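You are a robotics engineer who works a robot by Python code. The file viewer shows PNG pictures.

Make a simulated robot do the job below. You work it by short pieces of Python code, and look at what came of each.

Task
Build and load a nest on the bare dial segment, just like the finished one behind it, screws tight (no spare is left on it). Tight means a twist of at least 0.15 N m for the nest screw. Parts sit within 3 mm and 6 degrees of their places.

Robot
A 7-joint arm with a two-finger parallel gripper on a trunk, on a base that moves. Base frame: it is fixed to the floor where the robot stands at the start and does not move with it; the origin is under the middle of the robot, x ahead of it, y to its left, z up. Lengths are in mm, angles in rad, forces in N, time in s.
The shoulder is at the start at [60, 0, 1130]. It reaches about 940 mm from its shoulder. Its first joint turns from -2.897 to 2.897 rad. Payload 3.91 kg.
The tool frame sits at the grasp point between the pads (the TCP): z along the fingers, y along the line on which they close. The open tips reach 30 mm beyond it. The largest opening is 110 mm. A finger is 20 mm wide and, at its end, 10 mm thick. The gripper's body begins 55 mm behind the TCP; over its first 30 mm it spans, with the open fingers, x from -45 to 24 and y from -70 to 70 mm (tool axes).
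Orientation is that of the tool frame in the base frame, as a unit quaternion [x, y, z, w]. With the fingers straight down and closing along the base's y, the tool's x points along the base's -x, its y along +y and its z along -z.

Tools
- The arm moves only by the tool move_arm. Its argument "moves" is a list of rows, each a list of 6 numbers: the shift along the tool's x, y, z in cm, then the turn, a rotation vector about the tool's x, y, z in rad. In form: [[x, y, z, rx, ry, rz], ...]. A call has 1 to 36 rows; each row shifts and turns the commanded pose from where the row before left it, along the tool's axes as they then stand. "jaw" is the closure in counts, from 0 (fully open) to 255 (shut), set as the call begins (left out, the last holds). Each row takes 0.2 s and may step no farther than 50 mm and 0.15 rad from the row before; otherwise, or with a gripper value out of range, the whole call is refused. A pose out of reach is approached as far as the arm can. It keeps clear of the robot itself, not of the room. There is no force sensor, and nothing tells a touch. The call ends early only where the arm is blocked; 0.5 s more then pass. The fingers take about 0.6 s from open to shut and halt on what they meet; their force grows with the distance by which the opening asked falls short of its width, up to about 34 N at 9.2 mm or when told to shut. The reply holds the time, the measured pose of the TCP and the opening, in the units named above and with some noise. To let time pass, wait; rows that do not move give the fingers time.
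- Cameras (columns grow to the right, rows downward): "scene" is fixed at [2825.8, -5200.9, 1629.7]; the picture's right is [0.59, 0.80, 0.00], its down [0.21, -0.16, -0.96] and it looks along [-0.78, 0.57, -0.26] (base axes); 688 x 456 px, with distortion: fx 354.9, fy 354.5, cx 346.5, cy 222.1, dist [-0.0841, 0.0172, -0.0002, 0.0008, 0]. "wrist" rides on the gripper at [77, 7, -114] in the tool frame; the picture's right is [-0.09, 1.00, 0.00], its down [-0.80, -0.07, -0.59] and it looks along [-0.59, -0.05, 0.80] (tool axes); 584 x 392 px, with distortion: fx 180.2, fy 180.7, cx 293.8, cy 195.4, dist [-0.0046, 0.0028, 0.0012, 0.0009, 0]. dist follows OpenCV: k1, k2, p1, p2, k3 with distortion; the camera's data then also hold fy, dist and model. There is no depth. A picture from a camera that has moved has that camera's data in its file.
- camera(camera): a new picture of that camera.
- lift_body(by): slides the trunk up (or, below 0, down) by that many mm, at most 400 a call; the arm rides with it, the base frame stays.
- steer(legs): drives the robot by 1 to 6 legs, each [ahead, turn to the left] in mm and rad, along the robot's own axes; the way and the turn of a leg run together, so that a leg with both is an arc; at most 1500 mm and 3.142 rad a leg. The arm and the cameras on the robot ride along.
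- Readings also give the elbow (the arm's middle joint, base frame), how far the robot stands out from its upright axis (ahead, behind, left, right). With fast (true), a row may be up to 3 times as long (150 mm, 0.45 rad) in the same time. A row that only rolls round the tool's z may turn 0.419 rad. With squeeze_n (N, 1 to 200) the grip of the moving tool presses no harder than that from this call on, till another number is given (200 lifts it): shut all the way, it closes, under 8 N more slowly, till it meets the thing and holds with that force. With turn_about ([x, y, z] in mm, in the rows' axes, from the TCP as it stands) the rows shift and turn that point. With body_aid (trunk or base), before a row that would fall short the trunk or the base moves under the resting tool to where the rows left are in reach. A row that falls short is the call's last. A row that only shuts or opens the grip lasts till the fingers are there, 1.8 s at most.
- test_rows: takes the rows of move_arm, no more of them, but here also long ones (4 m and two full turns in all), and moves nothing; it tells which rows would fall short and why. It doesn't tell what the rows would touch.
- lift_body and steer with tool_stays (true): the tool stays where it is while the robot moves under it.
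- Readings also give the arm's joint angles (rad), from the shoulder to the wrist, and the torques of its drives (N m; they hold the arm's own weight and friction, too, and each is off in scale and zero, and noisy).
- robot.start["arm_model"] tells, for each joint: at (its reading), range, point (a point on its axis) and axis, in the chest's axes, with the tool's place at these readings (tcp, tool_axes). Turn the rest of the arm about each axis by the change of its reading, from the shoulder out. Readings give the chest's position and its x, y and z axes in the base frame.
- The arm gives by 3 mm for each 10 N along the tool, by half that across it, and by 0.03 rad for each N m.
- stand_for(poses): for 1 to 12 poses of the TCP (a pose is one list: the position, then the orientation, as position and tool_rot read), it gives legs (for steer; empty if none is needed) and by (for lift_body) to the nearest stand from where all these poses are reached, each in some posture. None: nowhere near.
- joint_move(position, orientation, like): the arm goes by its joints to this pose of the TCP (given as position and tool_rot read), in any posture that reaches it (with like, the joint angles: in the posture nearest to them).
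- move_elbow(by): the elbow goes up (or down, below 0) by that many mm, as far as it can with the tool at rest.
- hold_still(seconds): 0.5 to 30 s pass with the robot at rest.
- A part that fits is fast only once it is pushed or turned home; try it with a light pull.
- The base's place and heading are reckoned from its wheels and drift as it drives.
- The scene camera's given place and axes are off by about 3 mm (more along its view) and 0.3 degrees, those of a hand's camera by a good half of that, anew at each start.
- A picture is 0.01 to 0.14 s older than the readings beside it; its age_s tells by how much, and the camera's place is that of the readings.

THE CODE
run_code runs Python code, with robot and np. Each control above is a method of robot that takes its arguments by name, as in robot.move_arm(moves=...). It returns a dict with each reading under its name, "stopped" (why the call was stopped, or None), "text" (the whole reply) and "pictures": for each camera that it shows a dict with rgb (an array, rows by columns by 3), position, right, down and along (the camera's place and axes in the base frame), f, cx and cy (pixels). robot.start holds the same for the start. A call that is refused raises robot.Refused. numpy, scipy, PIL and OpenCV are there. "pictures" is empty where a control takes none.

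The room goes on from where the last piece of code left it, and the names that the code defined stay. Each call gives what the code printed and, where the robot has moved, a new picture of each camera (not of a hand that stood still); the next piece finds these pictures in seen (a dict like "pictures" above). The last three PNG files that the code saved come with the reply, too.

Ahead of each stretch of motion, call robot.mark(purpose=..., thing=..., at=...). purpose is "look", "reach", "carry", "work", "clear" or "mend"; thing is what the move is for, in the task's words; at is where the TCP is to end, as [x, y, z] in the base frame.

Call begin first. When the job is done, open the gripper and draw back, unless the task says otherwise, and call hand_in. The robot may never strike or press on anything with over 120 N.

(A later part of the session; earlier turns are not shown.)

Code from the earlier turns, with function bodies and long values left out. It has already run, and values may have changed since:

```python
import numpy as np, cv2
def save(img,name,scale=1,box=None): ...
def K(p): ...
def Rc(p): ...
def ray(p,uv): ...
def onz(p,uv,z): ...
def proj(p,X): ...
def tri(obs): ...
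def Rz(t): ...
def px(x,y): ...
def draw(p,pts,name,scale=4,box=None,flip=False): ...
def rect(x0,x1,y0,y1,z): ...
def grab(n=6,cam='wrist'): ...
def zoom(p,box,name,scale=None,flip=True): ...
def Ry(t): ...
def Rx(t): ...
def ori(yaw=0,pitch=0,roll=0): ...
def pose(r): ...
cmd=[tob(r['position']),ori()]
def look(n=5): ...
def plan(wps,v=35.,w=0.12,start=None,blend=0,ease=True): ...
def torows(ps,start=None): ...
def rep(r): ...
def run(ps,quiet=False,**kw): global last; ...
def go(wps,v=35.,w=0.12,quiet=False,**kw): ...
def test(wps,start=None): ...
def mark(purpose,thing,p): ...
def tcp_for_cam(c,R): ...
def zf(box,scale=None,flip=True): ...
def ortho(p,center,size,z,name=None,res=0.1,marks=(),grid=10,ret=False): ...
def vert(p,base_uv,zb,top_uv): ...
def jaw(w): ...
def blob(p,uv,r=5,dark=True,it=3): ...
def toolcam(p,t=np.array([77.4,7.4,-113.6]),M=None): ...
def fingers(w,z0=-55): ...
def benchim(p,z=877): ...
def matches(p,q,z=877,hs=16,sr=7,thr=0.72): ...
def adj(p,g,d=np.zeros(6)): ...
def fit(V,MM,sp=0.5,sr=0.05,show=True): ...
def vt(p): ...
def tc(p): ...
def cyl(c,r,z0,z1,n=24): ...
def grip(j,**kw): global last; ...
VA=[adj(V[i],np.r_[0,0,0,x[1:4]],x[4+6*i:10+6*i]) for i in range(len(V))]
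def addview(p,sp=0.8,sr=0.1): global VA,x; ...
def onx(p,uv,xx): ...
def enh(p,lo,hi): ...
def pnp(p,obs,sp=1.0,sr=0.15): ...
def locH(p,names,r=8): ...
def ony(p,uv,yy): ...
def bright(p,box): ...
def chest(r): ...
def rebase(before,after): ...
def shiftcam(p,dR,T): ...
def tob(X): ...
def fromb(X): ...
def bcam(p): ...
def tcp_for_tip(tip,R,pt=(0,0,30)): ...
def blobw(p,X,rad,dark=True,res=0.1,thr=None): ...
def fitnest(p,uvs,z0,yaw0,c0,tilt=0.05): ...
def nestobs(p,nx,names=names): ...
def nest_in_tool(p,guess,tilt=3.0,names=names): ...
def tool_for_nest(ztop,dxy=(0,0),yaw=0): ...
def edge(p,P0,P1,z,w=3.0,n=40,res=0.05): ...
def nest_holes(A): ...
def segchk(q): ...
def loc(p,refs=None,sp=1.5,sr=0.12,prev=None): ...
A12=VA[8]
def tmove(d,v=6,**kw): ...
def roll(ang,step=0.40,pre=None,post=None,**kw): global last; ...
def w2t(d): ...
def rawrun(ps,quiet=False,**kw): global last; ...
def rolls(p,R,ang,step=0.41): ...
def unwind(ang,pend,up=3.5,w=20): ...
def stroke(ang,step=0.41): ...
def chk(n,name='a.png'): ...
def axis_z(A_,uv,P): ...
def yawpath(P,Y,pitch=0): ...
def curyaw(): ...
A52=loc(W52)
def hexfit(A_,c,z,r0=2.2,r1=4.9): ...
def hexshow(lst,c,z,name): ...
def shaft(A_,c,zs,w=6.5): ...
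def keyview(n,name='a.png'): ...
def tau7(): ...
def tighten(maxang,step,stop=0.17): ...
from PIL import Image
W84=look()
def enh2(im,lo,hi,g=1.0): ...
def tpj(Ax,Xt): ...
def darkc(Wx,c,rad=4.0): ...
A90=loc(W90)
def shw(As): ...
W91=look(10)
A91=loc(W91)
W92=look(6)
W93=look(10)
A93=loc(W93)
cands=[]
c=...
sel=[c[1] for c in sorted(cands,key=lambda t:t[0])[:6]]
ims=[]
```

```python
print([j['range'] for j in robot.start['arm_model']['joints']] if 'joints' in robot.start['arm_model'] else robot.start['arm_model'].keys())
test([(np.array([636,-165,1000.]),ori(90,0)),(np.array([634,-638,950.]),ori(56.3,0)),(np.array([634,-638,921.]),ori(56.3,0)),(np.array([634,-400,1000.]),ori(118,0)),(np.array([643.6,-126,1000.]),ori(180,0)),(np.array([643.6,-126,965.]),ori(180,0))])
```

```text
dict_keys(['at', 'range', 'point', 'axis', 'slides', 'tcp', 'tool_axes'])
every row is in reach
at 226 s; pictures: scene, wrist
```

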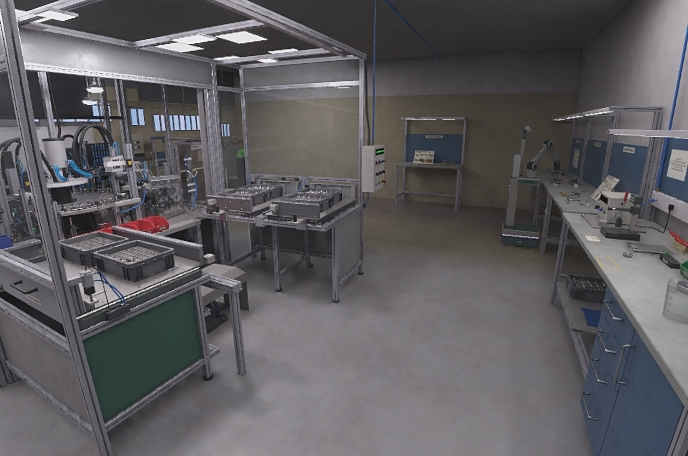

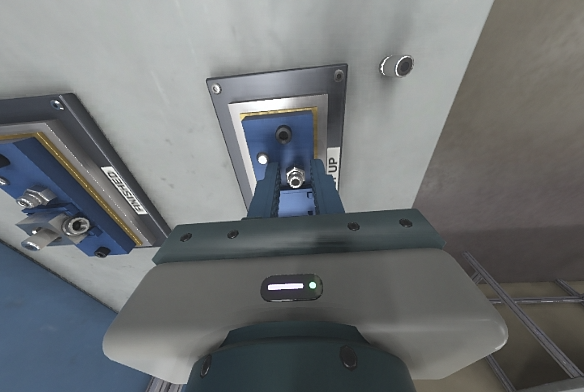

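```python
print(robot.start['arm_model']['range'])
c=cmd[0].copy()
mark('clear','fitting',c+[0,0,32])
run([(c+[0.5,0,8],cmd[1]),(c+[0.8,0,20],cmd[1]),(c+[0.8,0,32],cmd[1])],quiet=True)
W94=look(6); A94=loc(W94)
mark('reach','valve body',[634.2,-638.8,922])
go([(np.array([636,-215,1000.]),ori(87,0)),(np.array([634.2,-600,985.]),ori(58,0)),(np.array([634.2,-638.8,968.]),ori(56.3,0)),(np.array([634.2,-638.8,945.]),ori(56.3,0))],v=42,jaw=jaw(54))
W95=look(8); A95=loc(W95); p,R=vt(A95)
def sq(c,ang,h=17):
    u=np.array([np.cos(np.radians(ang)),np.sin(np.radians(ang))]);v=np.array([-u[1],u[0]]);c=np.array(c[:2])
    return [c+h*(u+v),c+h*(u-v),c-h*(u+v),c-h*(u-v)]
ortho(A95,(632.6,-634.6),90,899,'a.png',res=0.09,marks=[sq((632.6,-634.6),56.3),(p[0],p[1],1)])
ortho(A94,(634,-160),60,941.1,'b.png',marks=[(634.0,-159.8,5.5)],res=0.07)
```

```text
[[-2.86234, 2.86234], [-1.46608, 2.05949], [-2.56563, 2.56563], [0.03491, 2.56563], [-2.86234, 2.86234], [-2.00713, 2.00713], [-3.00197, 3.00197]]
loc n 329 corr [ 0.53 -0.33  2.18 -0.17 -0.    0.13] vt [ 635.46 -162.03  986.2 ] vt-cmd [-1.24  2.67 -3.8 ]
t 230.5 tcp [ 633.12 -639.22  945.6 ] err [-1.08 -0.42  0.6 ] rot err deg [ 0.11  0.02 -0.2 ] w 53.9 stopped None
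   q [0.307, 0.483, -0.192, 2.217, 0.208, 0.459, -1.649] tau [-1.24, -13.39, -0.21, -5.07, -0.05, -0.03, -0.01] chest z 1129.8
loc n 174 corr [ 1.74 -1.39  1.43  0.05  0.04 -0.01] vt [ 635.43 -636.31  943.46] vt-cmd [ 1.23  2.49 -1.54]
at 230 s; pictures: scene, wrist, a.png, b.png
```

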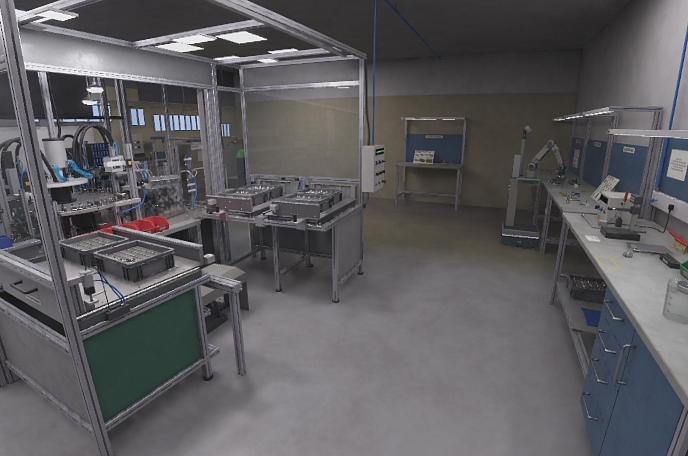

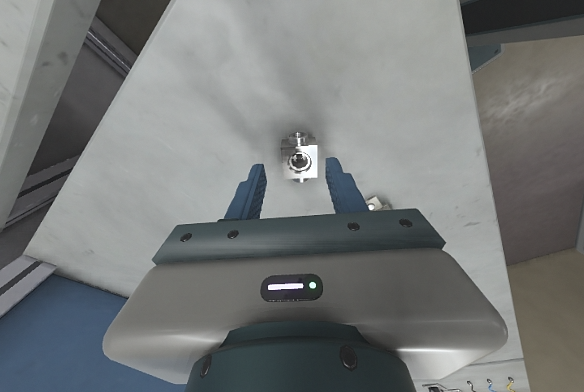

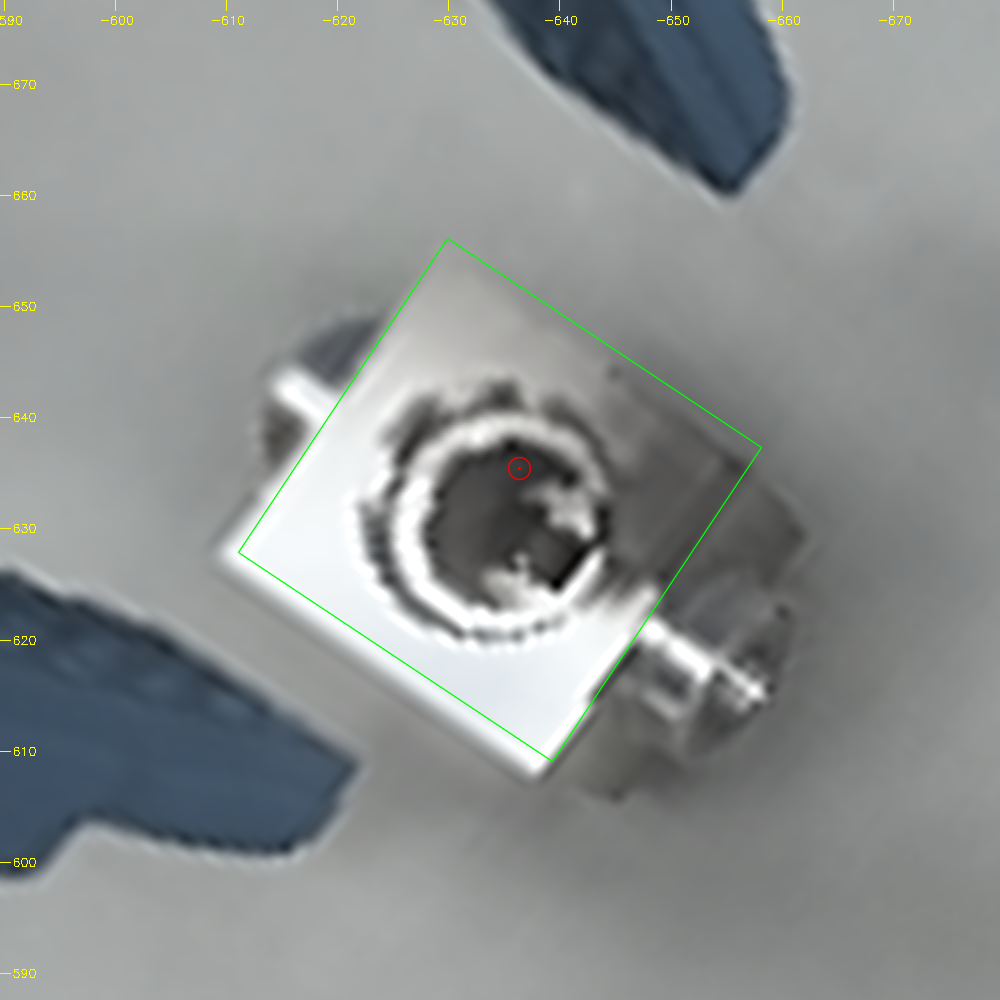

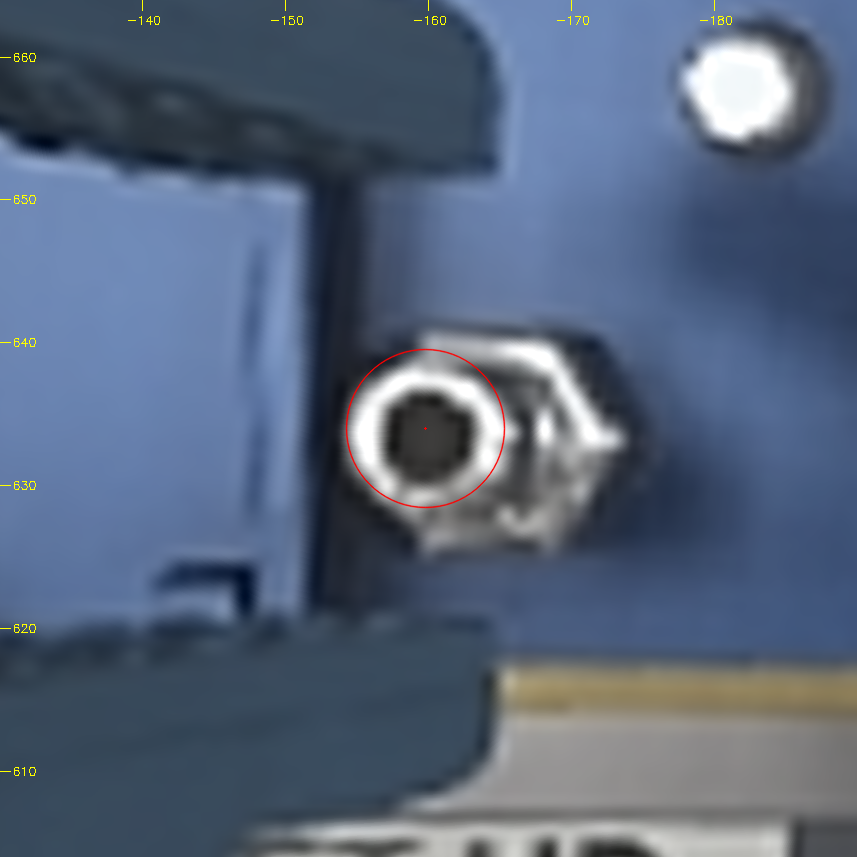

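```python
def boss(c,ang,d0,d1,r,zc):
    u=np.array([np.cos(np.radians(ang)),np.sin(np.radians(ang)),0]);v=np.array([-u[1],u[0],0]);t=np.linspace(0,2*np.pi,40)
    C=np.array([c[0],c[1],zc])
    return [C+d*u+r*(np.cos(t)[:,None]*v+np.sin(t)[:,None]*np.array([0,0,1.])) for d in (d0,d1)]
def vplane(Ax,c,ang,d,zc,size=(44,34),res=0.08):
    u=np.array([np.cos(np.radians(ang)),np.sin(np.radians(ang)),0]);v=np.array([-u[1],u[0],0])
    s=(np.arange(int(size[0]/res))+.5)*res-size[0]/2; z=size[1]/2-(np.arange(int(size[1]/res))+.5)*res
    S,Z=np.meshgrid(s,z); X=np.array([c[0],c[1],zc])+d*u+S[...,None]*v+Z[...,None]*np.array([0,0,1.])
    uv=proj(Ax,X.reshape(-1,3)).reshape(S.shape+(2,)).astype(np.float32)
    return cv2.remap(Ax['rgb'],uv[...,0],uv[...,1],cv2.INTER_CUBIC)
def rortho(Ax,c,ang,z,size=(60,50),res=0.08):
    u=np.array([np.cos(np.radians(ang)),np.sin(np.radians(ang)),0]);v=np.array([-u[1],u[0],0])
    s=size[0]/2-(np.arange(int(size[0]/res))+.5)*res; t=size[1]/2-(np.arange(int(size[1]/res))+.5)*res
    S,T_=np.meshgrid(s,t,indexing='ij'); X=np.array([c[0],c[1],z])+S[...,None]*u+T_[...,None]*v
    uv=proj(Ax,X.reshape(-1,3)).reshape(S.shape+(2,)).astype(np.float32)
    im=cv2.remap(Ax['rgb'],uv[...,0],uv[...,1],cv2.INTER_CUBIC)
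    for k in range(-20,21,5):
        x_=int((size[1]/2-k)/res); cv2.line(im,(x_,0),(x_,10),(255,255,0),1); cv2.putText(im,str(k),(x_-8,22),0,.4,(255,255,0),1)
    for k in range(-25,26,5):
        y_=int((size[0]/2-k)/res); cv2.line(im,(0,y_),(10,y_),(255,255,0),1); cv2.putText(im,str(k),(12,y_+4),0,.4,(255,255,0),1)
    return im
W95=look(14); A95=loc(W95)
Image.fromarray(np.hstack([rortho(A95,(631.7,-633.5),55.5,888.3,(70,50),0.11),rortho(A52,(632.6,-634.6),56,888.3,(70,50),0.11),rortho(VA[2],(891.6,-123.5),180,934.4,(70,50),0.11)])).save('a.png')
Image.fromarray(np.vstack([np.hstack([vplane(A95,(631.7,-633.5),235.5,22,888.3),vplane(A12,(632.6,-634.6),56,24,888.3)]),np.hstack([vplane(VA[1],(891.6,-123.5),180,24,934.4),vplane(A93,(891.6,-123.5),180,24,934.4)])])).save('b.png')
zoom(W95,(270,122,330,192),'c.png')
```

```text
loc n 174 corr [ 1.77 -1.3   1.48  0.03  0.05 -0.01] vt [ 635.45 -636.27  943.48] vt-cmd [ 1.25  2.53 -1.52]
at 230 s; pictures: a.png, b.png, c.png
```

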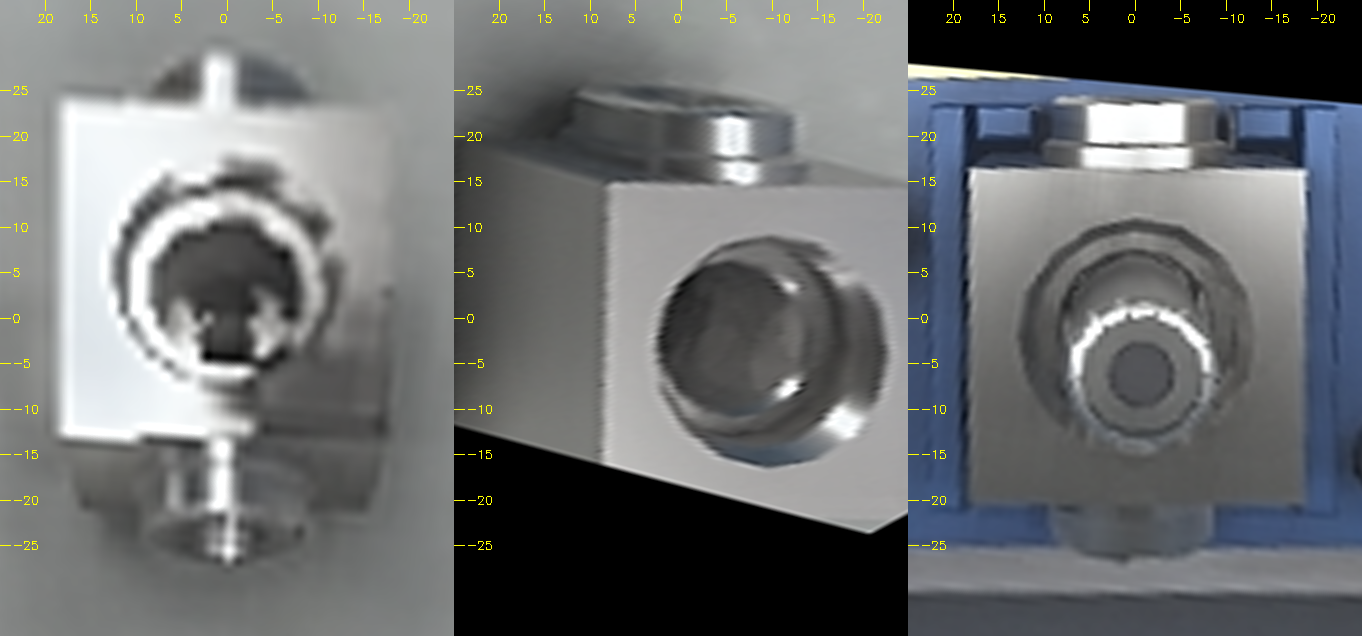

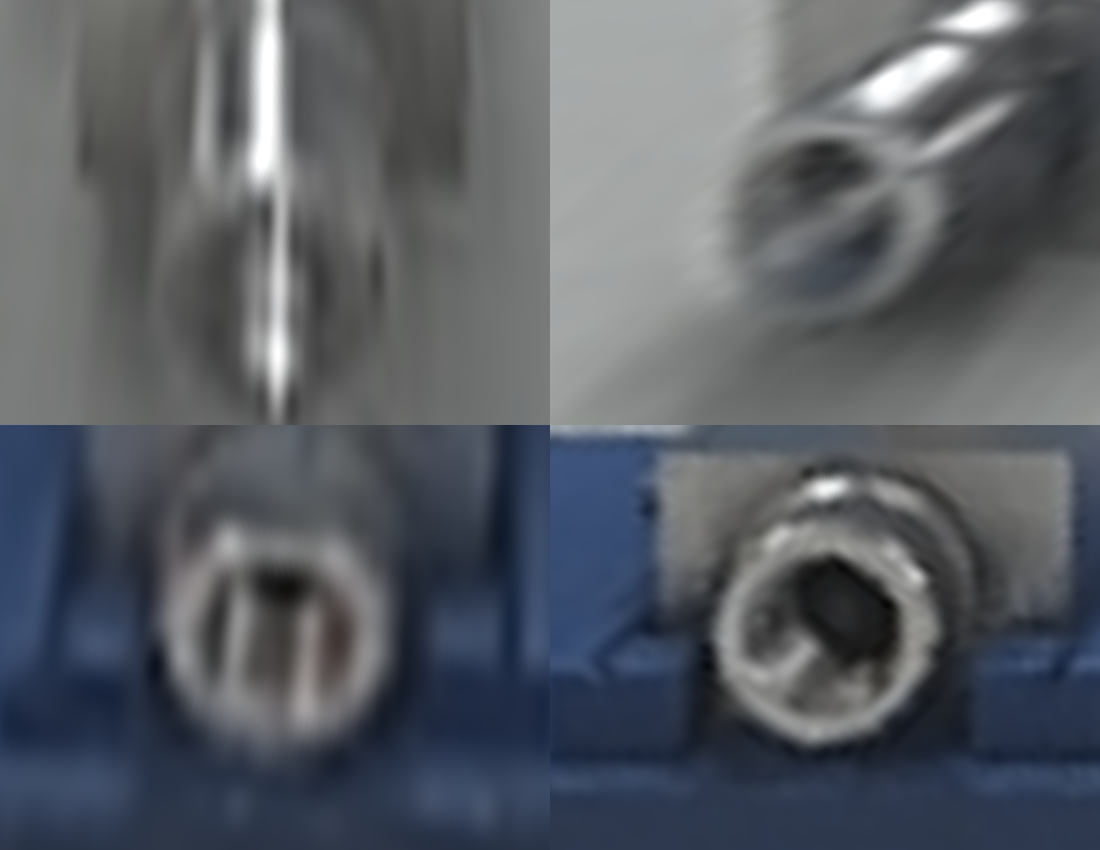

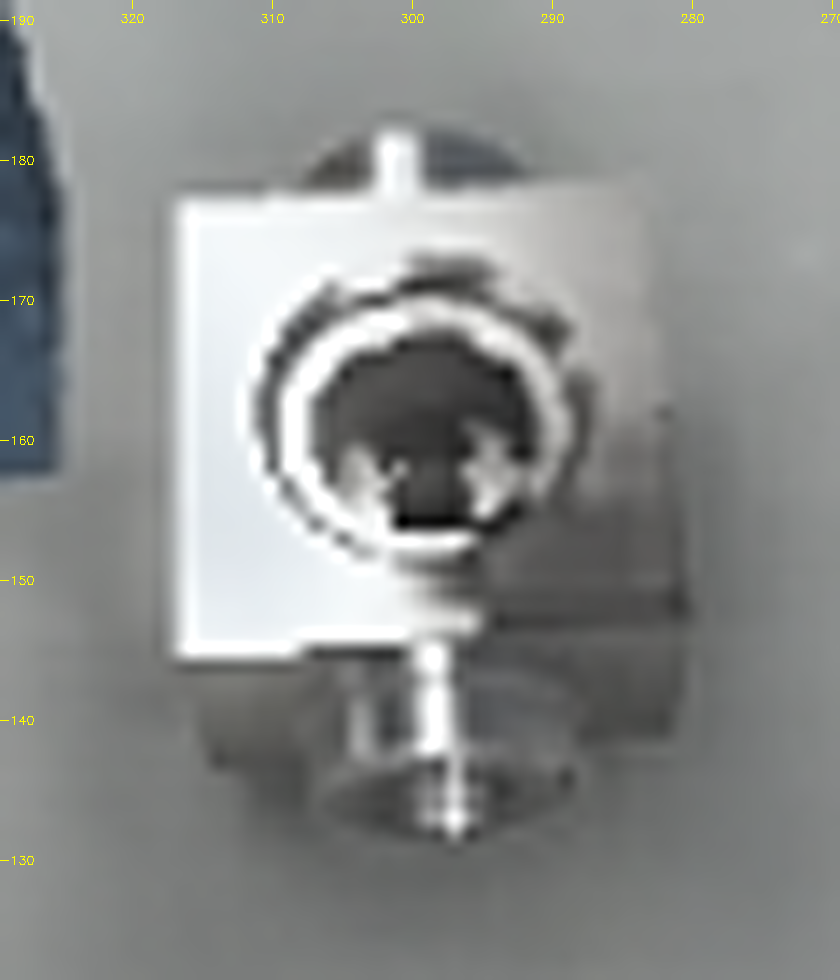

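```python
def views_of(X,maxd=420):
    out=[]
    for k in list(globals()):
        if k[0]=='A' and k[1:].isdigit():
            Ax=globals()[k]
            if not isinstance(Ax,dict): continue
            c=(np.array(X)-Ax['position'])@Rc(Ax)
            if c[2]<=0 or np.linalg.norm(c)>maxd: continue
            uv=proj(Ax,np.array([X]))[0]
            if 15<uv[0]<570 and 15<uv[1]<(205 if 110<uv[0]<490 else 375): out.append((round(float(np.linalg.norm(c))),k,np.round(uv),np.round(Ax['position'])))
    return sorted(out,key=lambda t:t[0])
vs=views_of([891.6,-123.5,940.])
for v in vs[:40]: print(v)
def persp(Ax,X,half=42,n=440):
    X=np.array(X,float); d=X-Ax['position']; d/=np.linalg.norm(d); r=np.cross(d,[0,0,1.]); r/=np.linalg.norm(r); u=np.cross(r,d)
    s=np.linspace(-half,half,n); S,T_=np.meshgrid(s,-s); P=X+S[...,None]*r+T_[...,None]*u
    uv=proj(Ax,P.reshape(-1,3)).reshape(n,n,2).astype(np.float32)
    return cv2.remap(Ax['rgb'],uv[...,0],uv[...,1],cv2.INTER_CUBIC)
sel=[];pos=[]
for v in vs:
    if all(np.linalg.norm(v[3]-q)>45 for q in pos): sel.append(v[1]);pos.append(v[3])
print(sel)
ims=[]
for k in (sel*6)[:6]:
    im=persp(globals()[k],[891.6,-123.5,940.]); cv2.putText(im,k,(5,15),0,.5,(255,255,0),1); ims.append(im)
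Image.fromarray(np.vstack([np.hstack(ims[:3]),np.hstack(ims[3:6])])).save('a.png')
ims=[]
for k in ('A95','A52','A12','A55','A1','A71'):
    im=persp(globals()[k],[632.2,-634,889.],34); cv2.putText(im,k,(5,15),0,.5,(255,255,0),1); ims.append(im)
Image.fromarray(np.vstack([np.hstack(ims[:3]),np.hstack(ims[3:6])])).save('b.png')
```

```text
(132, 'A3', array([300.,  61.]), array([ 866., -127., 1069.]))
(284, 'A2', array([314., 165.]), array([ 714., -144., 1160.]))
(300, 'A21', array([ 37., 204.]), array([ 638., -209., 1075.]))
(311, 'A43', array([ 43., 217.]), array([ 612., -142., 1075.]))
(314, 'A24', array([ 73., 181.]), array([ 640., -205., 1109.]))
(316, 'A91', array([ 49., 230.]), array([ 628., -239., 1070.]))
(316, 'A92', array([ 50., 230.]), array([ 627., -239., 1070.]))
(318, 'A93', array([ 53., 230.]), array([ 627., -241., 1071.]))
(319, 'A90', array([ 58., 224.]), array([ 628., -238., 1078.]))
(320, 'A88', array([ 63., 222.]), array([ 628., -239., 1081.]))
(321, 'A89', array([ 61., 222.]), array([ 628., -239., 1082.]))
(324, 'A87', array([ 69., 219.]), array([ 628., -241., 1088.]))
(330, 'A94', array([ 83., 210.]), array([ 629., -241., 1102.]))
(371, 'A69', array([110., 149.]), array([ 656., -273., 1185.]))
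(372, 'A72', array([472., 162.]), array([ 606., -125., 1179.]))
['A3', 'A2', 'A21', 'A43', 'A69', 'A72']
at 230 s; pictures: a.png, b.png
```

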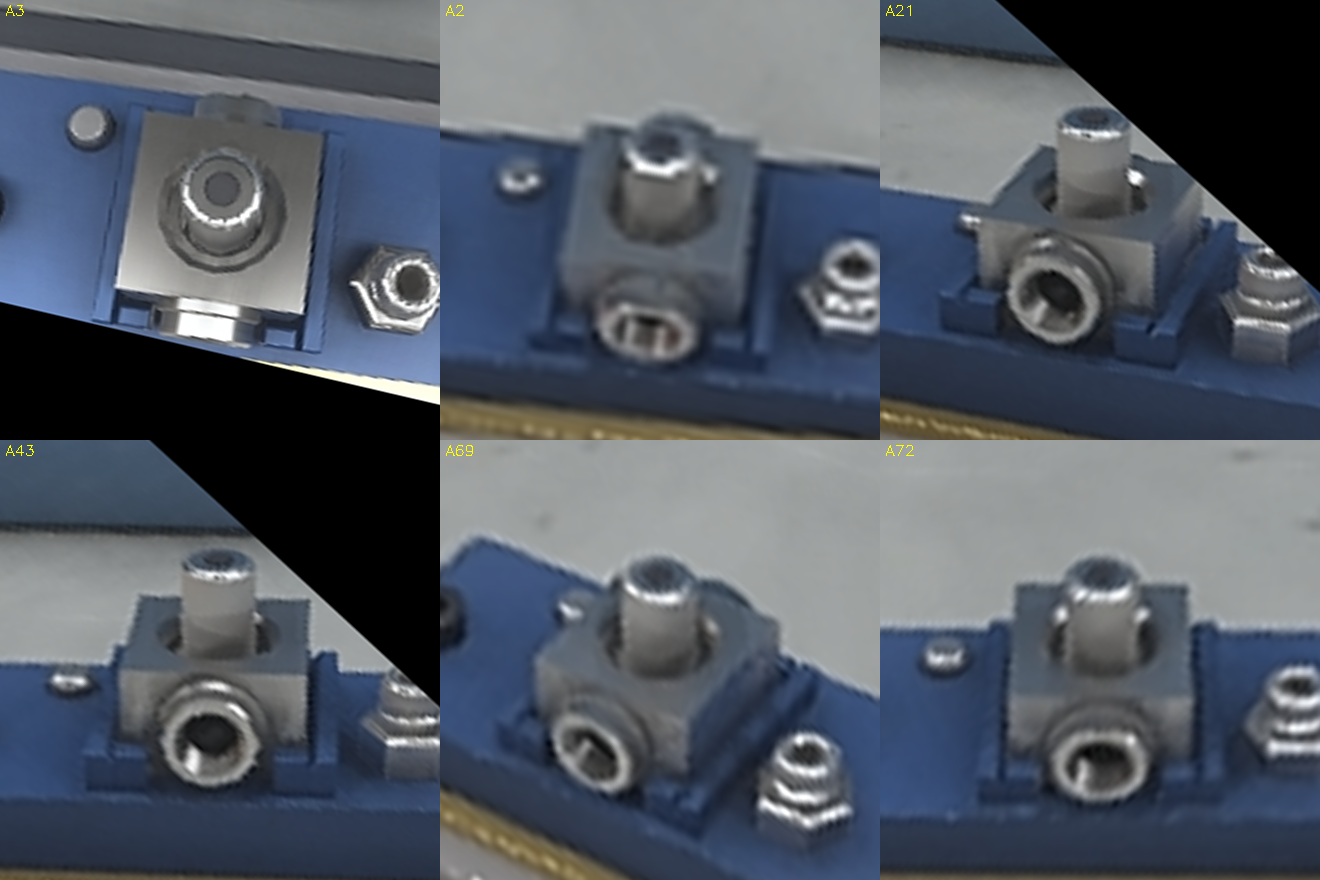

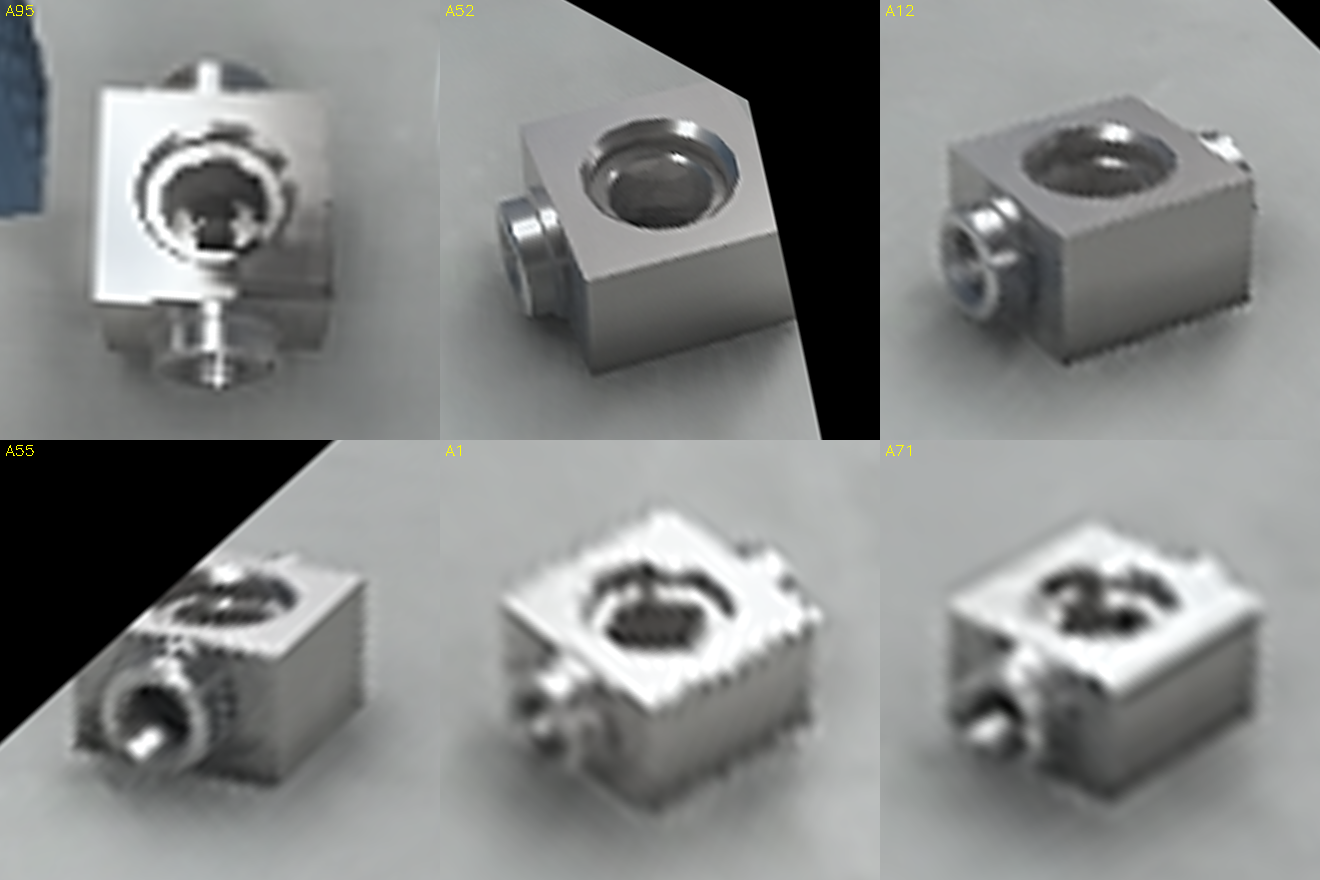

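```python
p,R=vt(A95); print('tool yaw',np.degrees(np.arctan2(-R[1,0],-R[0,0])))
c=cmd[0].copy(); d=np.array([-3.85,2.8,0])*0.8
tg=c+d+[0,0,-24.5]
mark('reach','valve body',tg)
go([(c+d+[0,0,-9],ori(55.7,0)),(tg,None)],v=12)
W96=look(10); A96=loc(W96); p,R=vt(A96); print('tool yaw',np.degrees(np.arctan2(-R[1,0],-R[0,0])))
yaw=np.degrees(np.arctan2(-R[1,0],-R[0,0]))
Image.fromarray(rortho(A96,p+R@[0,0,20],yaw,899,(70,70),0.08)).save('a.png')
```

```text
tool yaw 56.04693511195106
t 231.8 tcp [ 629.16 -635.16  922.2 ] err [-1.96  1.4   1.7 ] rot err deg [ 0.02 -0.11 -0.17] w 53.9 stopped None
   q [0.325, 0.538, -0.164, 2.236, 0.23, 0.384, -1.655] tau [-0.95, -13.65, -0.17, -4.15, 0.09, -0.07, -0.07] chest z 1129.8
loc n 162 corr [ 1.38 -0.5   0.13  0.05  0.03  0.03] vt [ 631.56 -632.04  918.83] vt-cmd [ 0.44  4.52 -1.67]
tool yaw 55.542890585033284
at 232 s; pictures: scene, wrist, a.png
```

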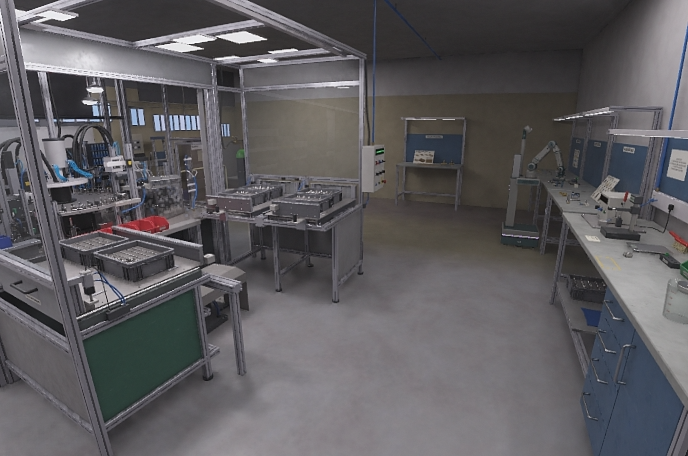

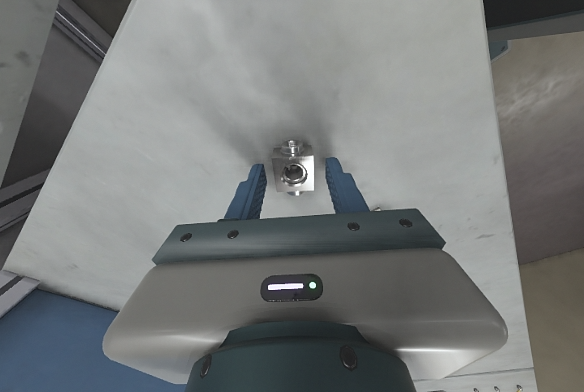

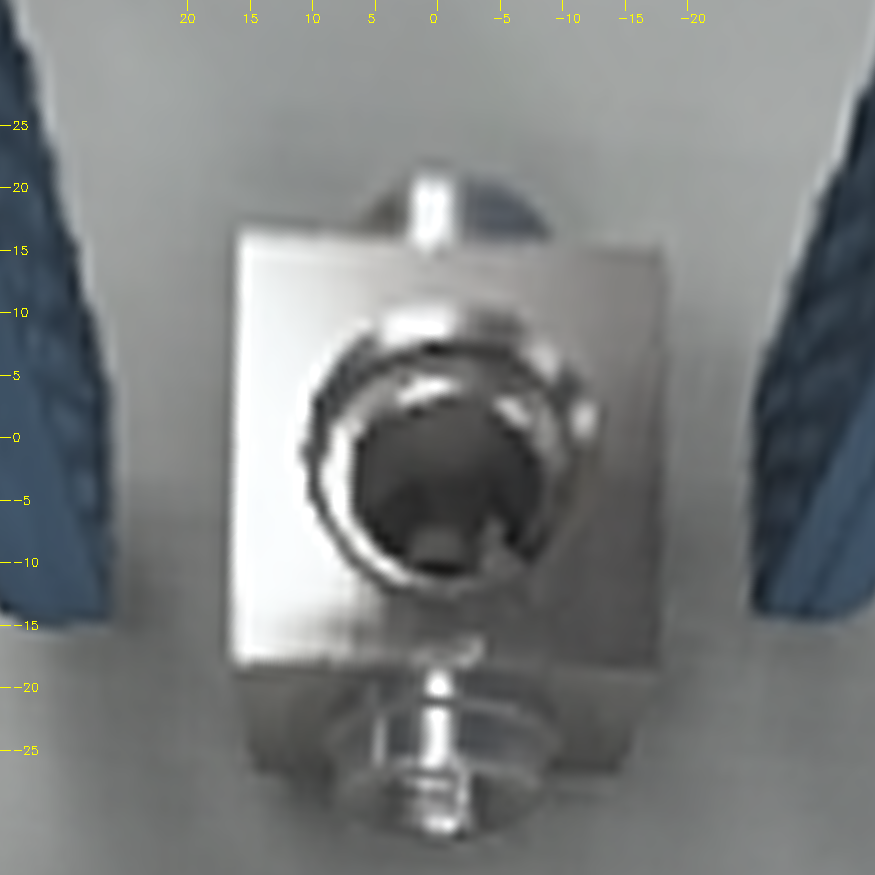

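```python
grip(255)
W97=look(10); A97=loc(W97); p,R=vt(A97)
yaw=np.degrees(np.arctan2(-R[1,0],-R[0,0])); print(yaw)
Image.fromarray(rortho(A97,p+R@[0,0,20],yaw,899,(70,70),0.08)).save('a.png')
```

```text
t 232.8 tcp [ 629.27 -634.99  922.  ] err [-1.85  1.57  1.5 ] rot err deg [ 0.02 -0.11 -0.17] w 34.0 stopped None
   q [0.326, 0.538, -0.162, 2.238, 0.23, 0.38, -1.656] tau [-0.89, -13.46, 0.23, -4.93, 0.15, -0.01, -0.06] chest z 1129.7
loc n 164 corr [ 1.34 -0.64 -0.03  0.09  0.    0.06] vt [ 631.74 -631.89  918.48] vt-cmd [ 0.62  4.67 -2.02]
55.56053559014587
at 233 s; pictures: scene, wrist, a.png
```

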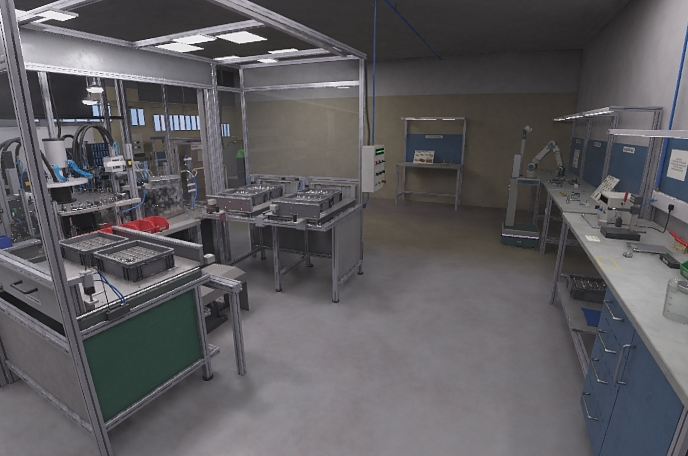

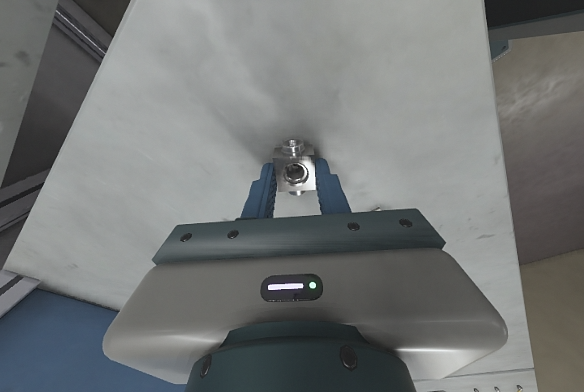

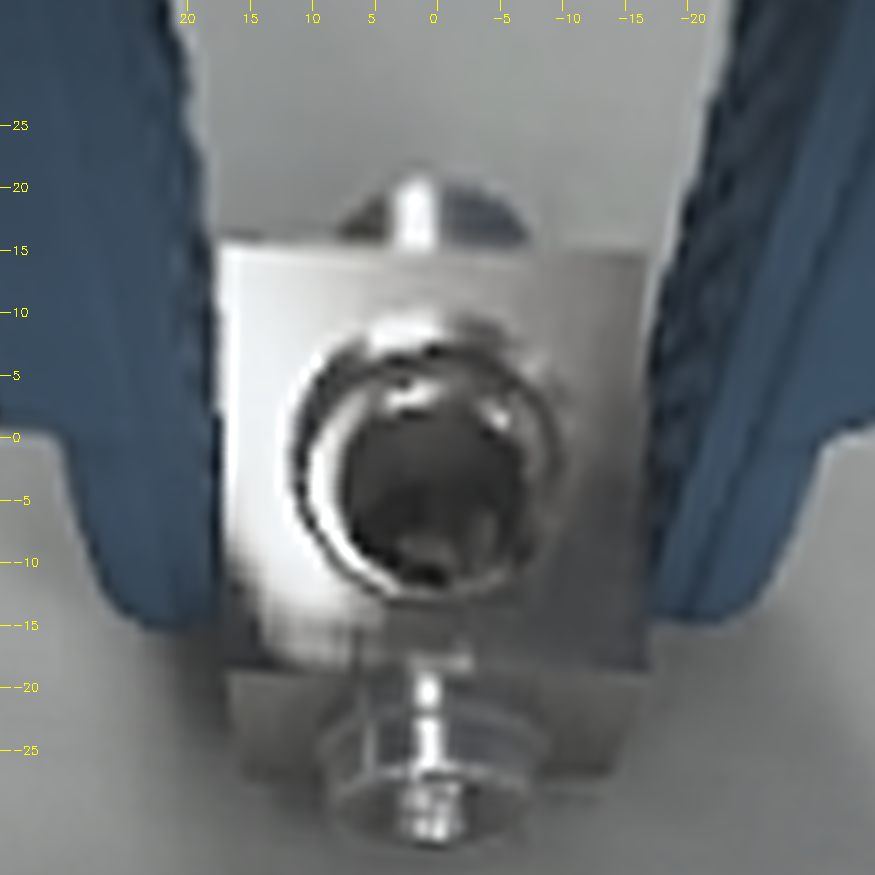

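```python
ims=[]
for k in ('A43','A41','A45','A94'):
    Ax=globals()[k]
    im=rortho(Ax,(642.3,-122.5),0,929.5,(60,60),0.11)
    s=lambda v:int(round((30-v)/0.11))
    cv2.rectangle(im,(s(17),s(17)),(s(-17),s(-17)),(0,255,0),1); cv2.putText(im,k,(5,45),0,.5,(255,255,0),1); ims.append(im)
Image.fromarray(np.vstack([np.hstack(ims[:2]),np.hstack(ims[2:])])).save('a.png')
c=cmd[0].copy()
mark('carry','valve body',[641.9,-125.6,967.5])
wps=[(c+[0,0,28],None),(np.array([633,-590,990.]),ori(66,0)),(np.array([638,-380,1004.]),ori(120,0)),(np.array([641.9,-150,1004.]),ori(177,0)),(np.array([641.9,-125.6,999.]),ori(180,0)),(np.array([641.9,-125.6,980.]),ori(180,0))]
print(len(plan(wps,36,0.14)))
go(wps,v=36,w=0.14)
W98=look(10); A98=loc(W98); p,R=vt(A98)
BT=np.array([1.7,-0.1,41.2]); print('body bottom',p+R@BT,'yaw',np.degrees(np.arctan2(-R[1,0],-R[0,0])))
def pocketview(Ax,z,name):
    p,R=vt(Ax); b=p+R@BT
    im=rortho(Ax,(642.3,-122.5),180,z,(80,80),0.08)
    s=lambda v:int(round((40-v)/0.08))
    cv2.rectangle(im,(s(17-(b[1]+122.5)),s(17-(b[0]-642.3))),(s(-17-(b[1]+122.5)),s(-17-(b[0]-642.3))),(0,255,0),1)
    Image.fromarray(im).save(name)
pocketview(A98,929.5,'b.png')
```

```text
19
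t 237.0 tcp [ 637.99 -122.92  977.5 ] err [-3.91  2.68 -2.5 ] rot err deg [ 0.03  0.11 -0.26] w 34.0 stopped None
   q [-0.476, 0.6, 0.368, 1.881, -0.312, 0.717, -2.117] tau [-1.42, -16.04, 2.76, -8.27, 0.0, 0.1, -0.03] chest z 1130.5
loc n 812 corr [ 0.07  1.22  0.46 -0.11 -0.06  0.15] vt [ 638.27 -120.64  975.38] vt-cmd [-3.63  4.96 -4.62]
body bottom [ 639.9  -120.67  934.18] yaw 179.7138506608216
at 237 s; pictures: scene, wrist, a.png, b.png
```

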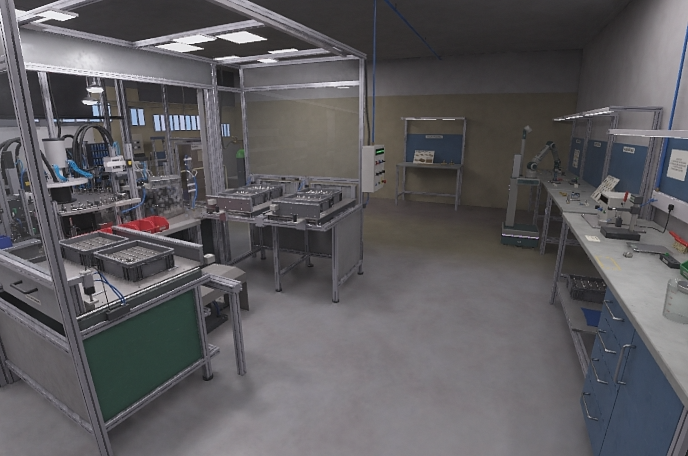

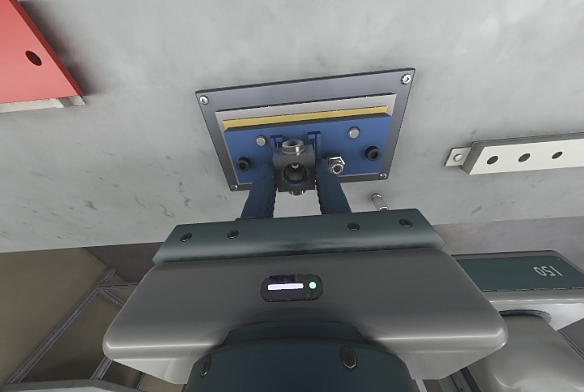

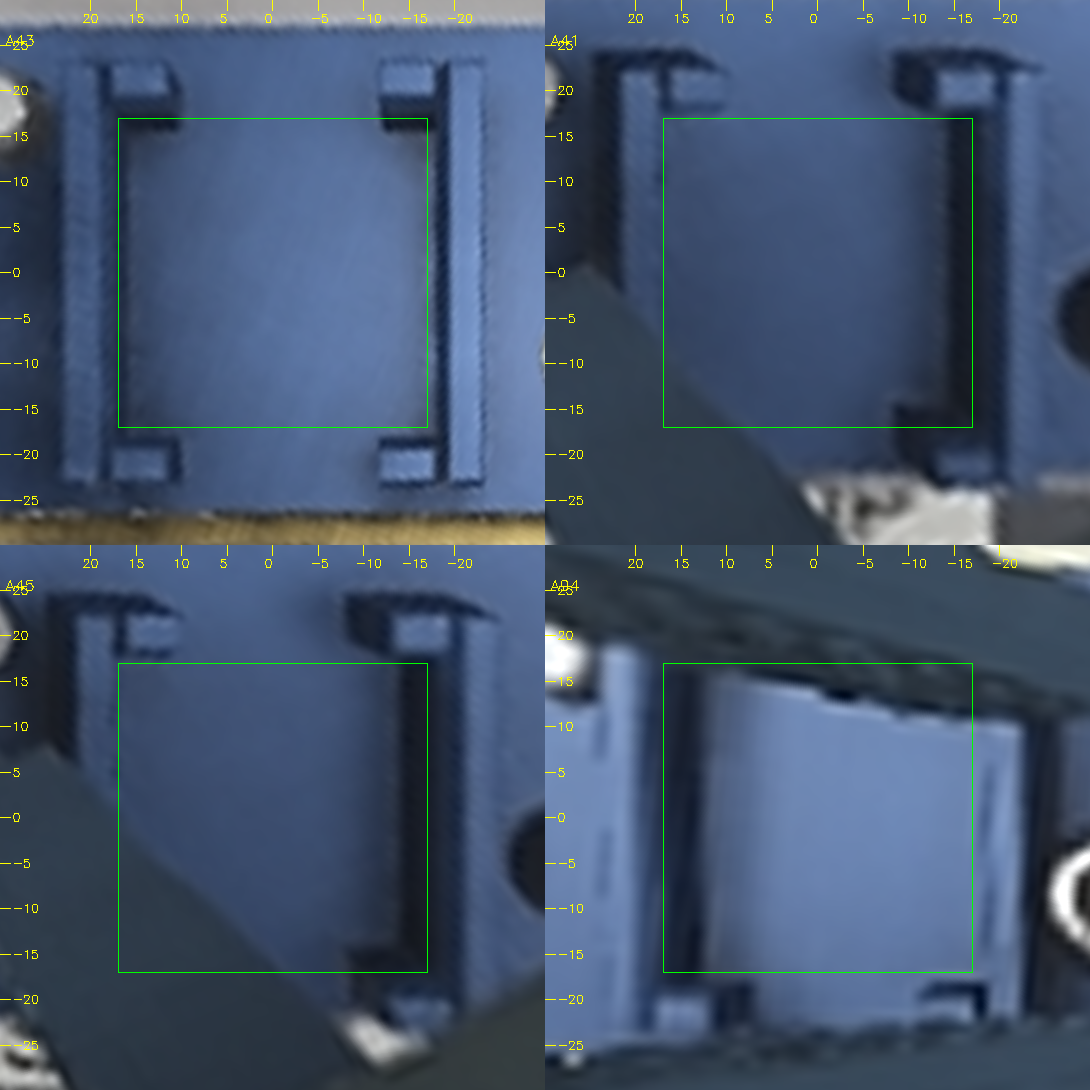

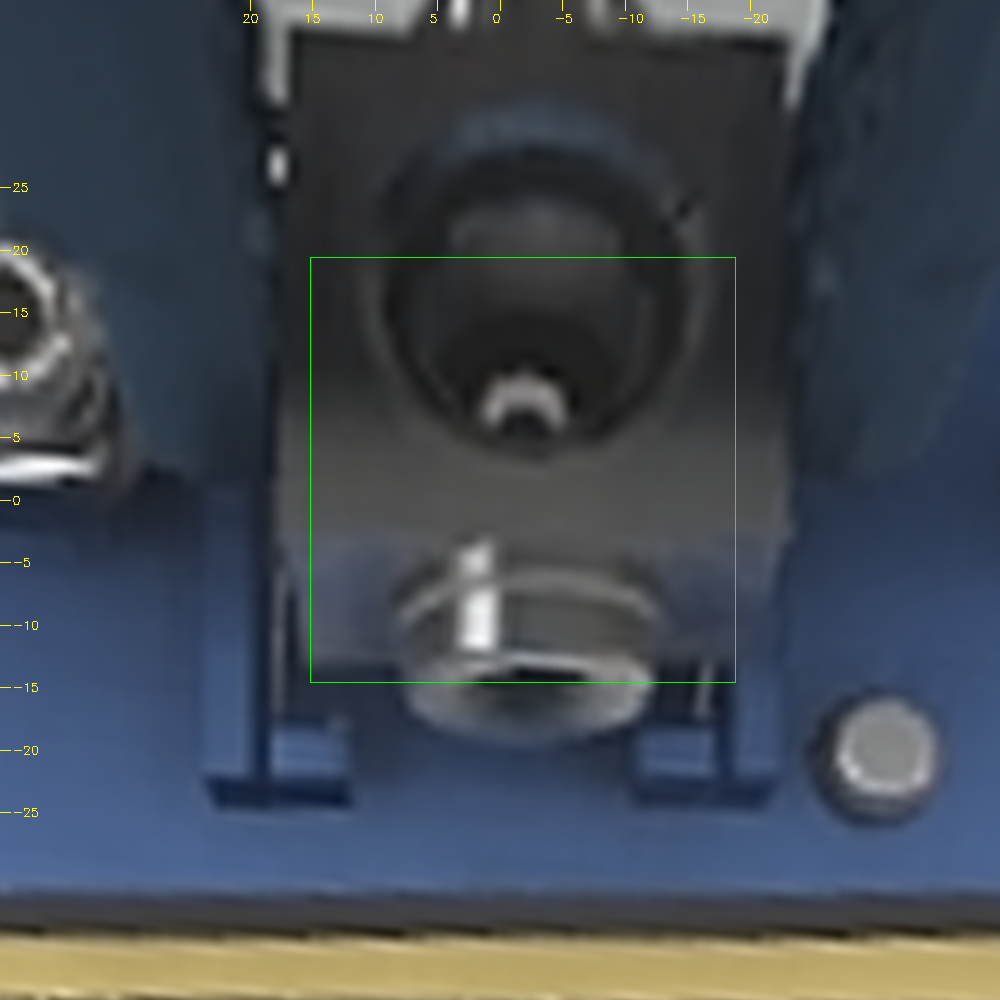

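```python
c=cmd[0].copy(); d=np.array([1.9,-1.9,0]); R1=ori(180.2,0)
run([(c+d*0.7,R1),(c+d+[0,0,-0.5],R1),(c+d+[0,0,-1.2],R1)])
W99=look(10); A99=loc(W99); p,R=vt(A99)
print('body bottom',p+R@BT,'yaw',np.degrees(np.arctan2(-R[1,0],-R[0,0])))
pocketview(A99,932,'b.png')
```

```text
t 238.1 tcp [ 642.53 -125.46  977.4 ] err [-1.27  2.04 -1.4 ] rot err deg [-0.11  0.03  0.01] w 34.0 stopped None
   q [-0.464, 0.602, 0.37, 1.88, -0.316, 0.717, -2.133] tau [-1.27, -16.2, 2.63, -8.08, -0.01, 0.0, -0.04] chest z 1130.5
loc n 790 corr [ 1.61  2.08 -0.43 -0.06 -0.13  0.14] vt [ 641.96 -124.14  975.  ] vt-cmd [-1.84  3.36 -3.8 ]
body bottom [ 643.63 -124.16  933.79] yaw -179.83424709935977
at 238 s; pictures: scene, wrist, b.png
```

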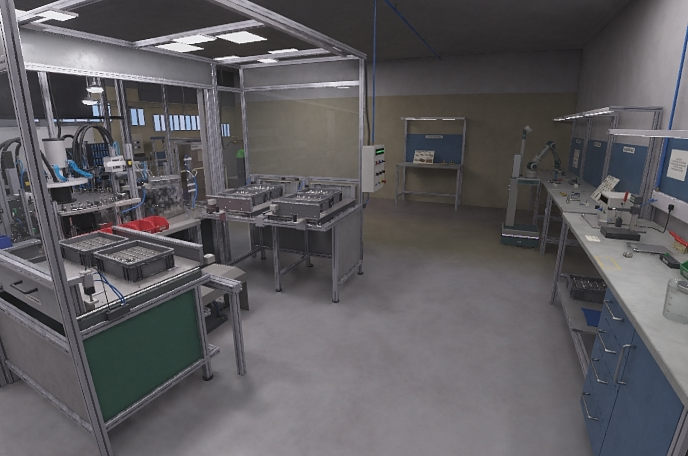

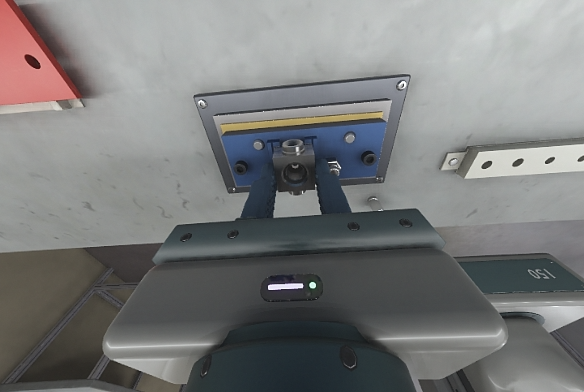

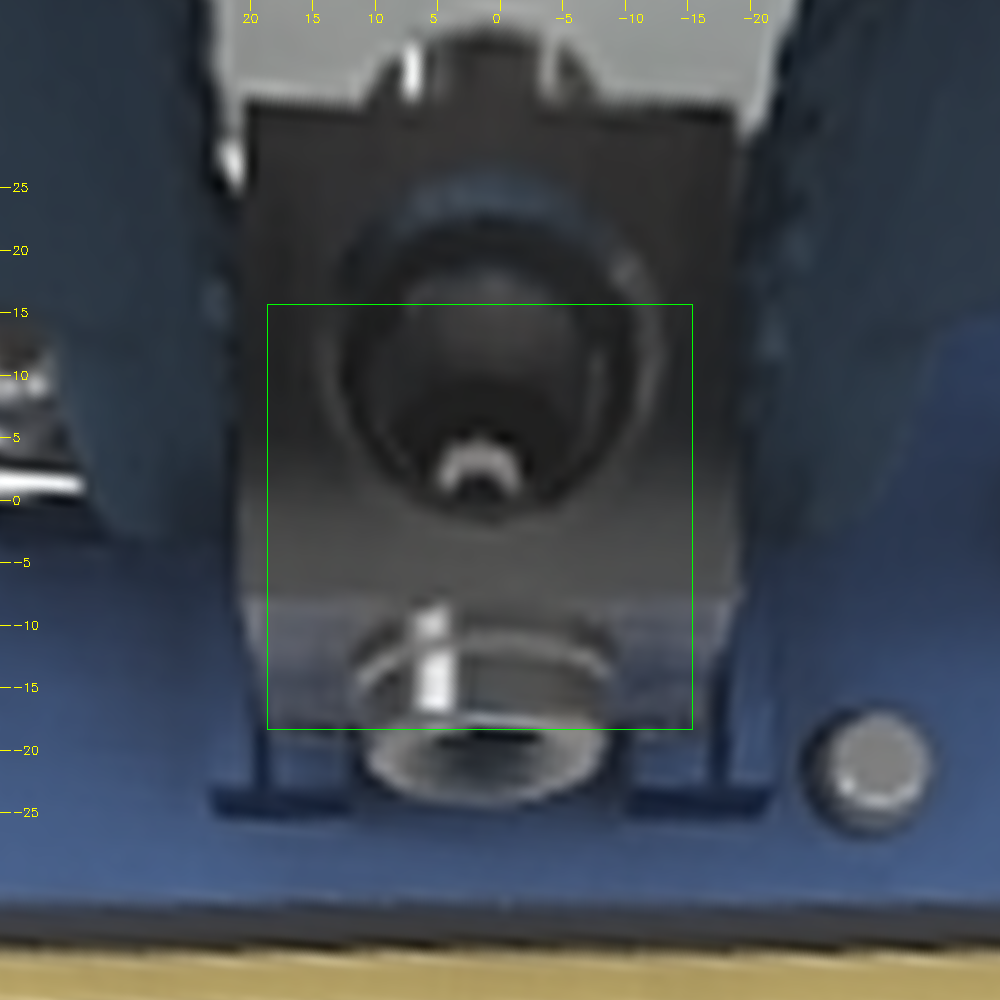

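```python
c=cmd[0].copy(); d=np.array([-1.2,0.95,0]); R1=ori(180.1,0)
run([(c+d,R1),(c+d+[0,0,-1.0],R1),(c+d+[0,0,-2.8],R1),(c+d+[0,0,-4.5],R1)])
W100=look(10); A100=loc(W100); p,R=vt(A100)
print('body bottom',p+R@BT,'yaw',np.degrees(np.arctan2(-R[1,0],-R[0,0])))
pocketview(A100,932,'b.png')
```

```text
t 239.2 tcp [ 641.63 -125.97  974.8 ] err [-0.97  0.58  0.5 ] rot err deg [-0.11  0.03  0.11] w 34.0 stopped None
   q [-0.468, 0.607, 0.368, 1.883, -0.319, 0.71, -2.128] tau [-0.76, -16.49, 2.49, -7.31, -0.03, -0.06, -0.05] chest z 1130.5
loc n 796 corr [ 1.64  1.23 -0.59 -0.06  0.03  0.03] vt [ 640.9  -123.52  972.04] vt-cmd [-1.7   3.03 -2.26]
body bottom [ 642.57 -123.54  930.83] yaw -179.83104350758424
at 239 s; pictures: scene, wrist, b.png
```

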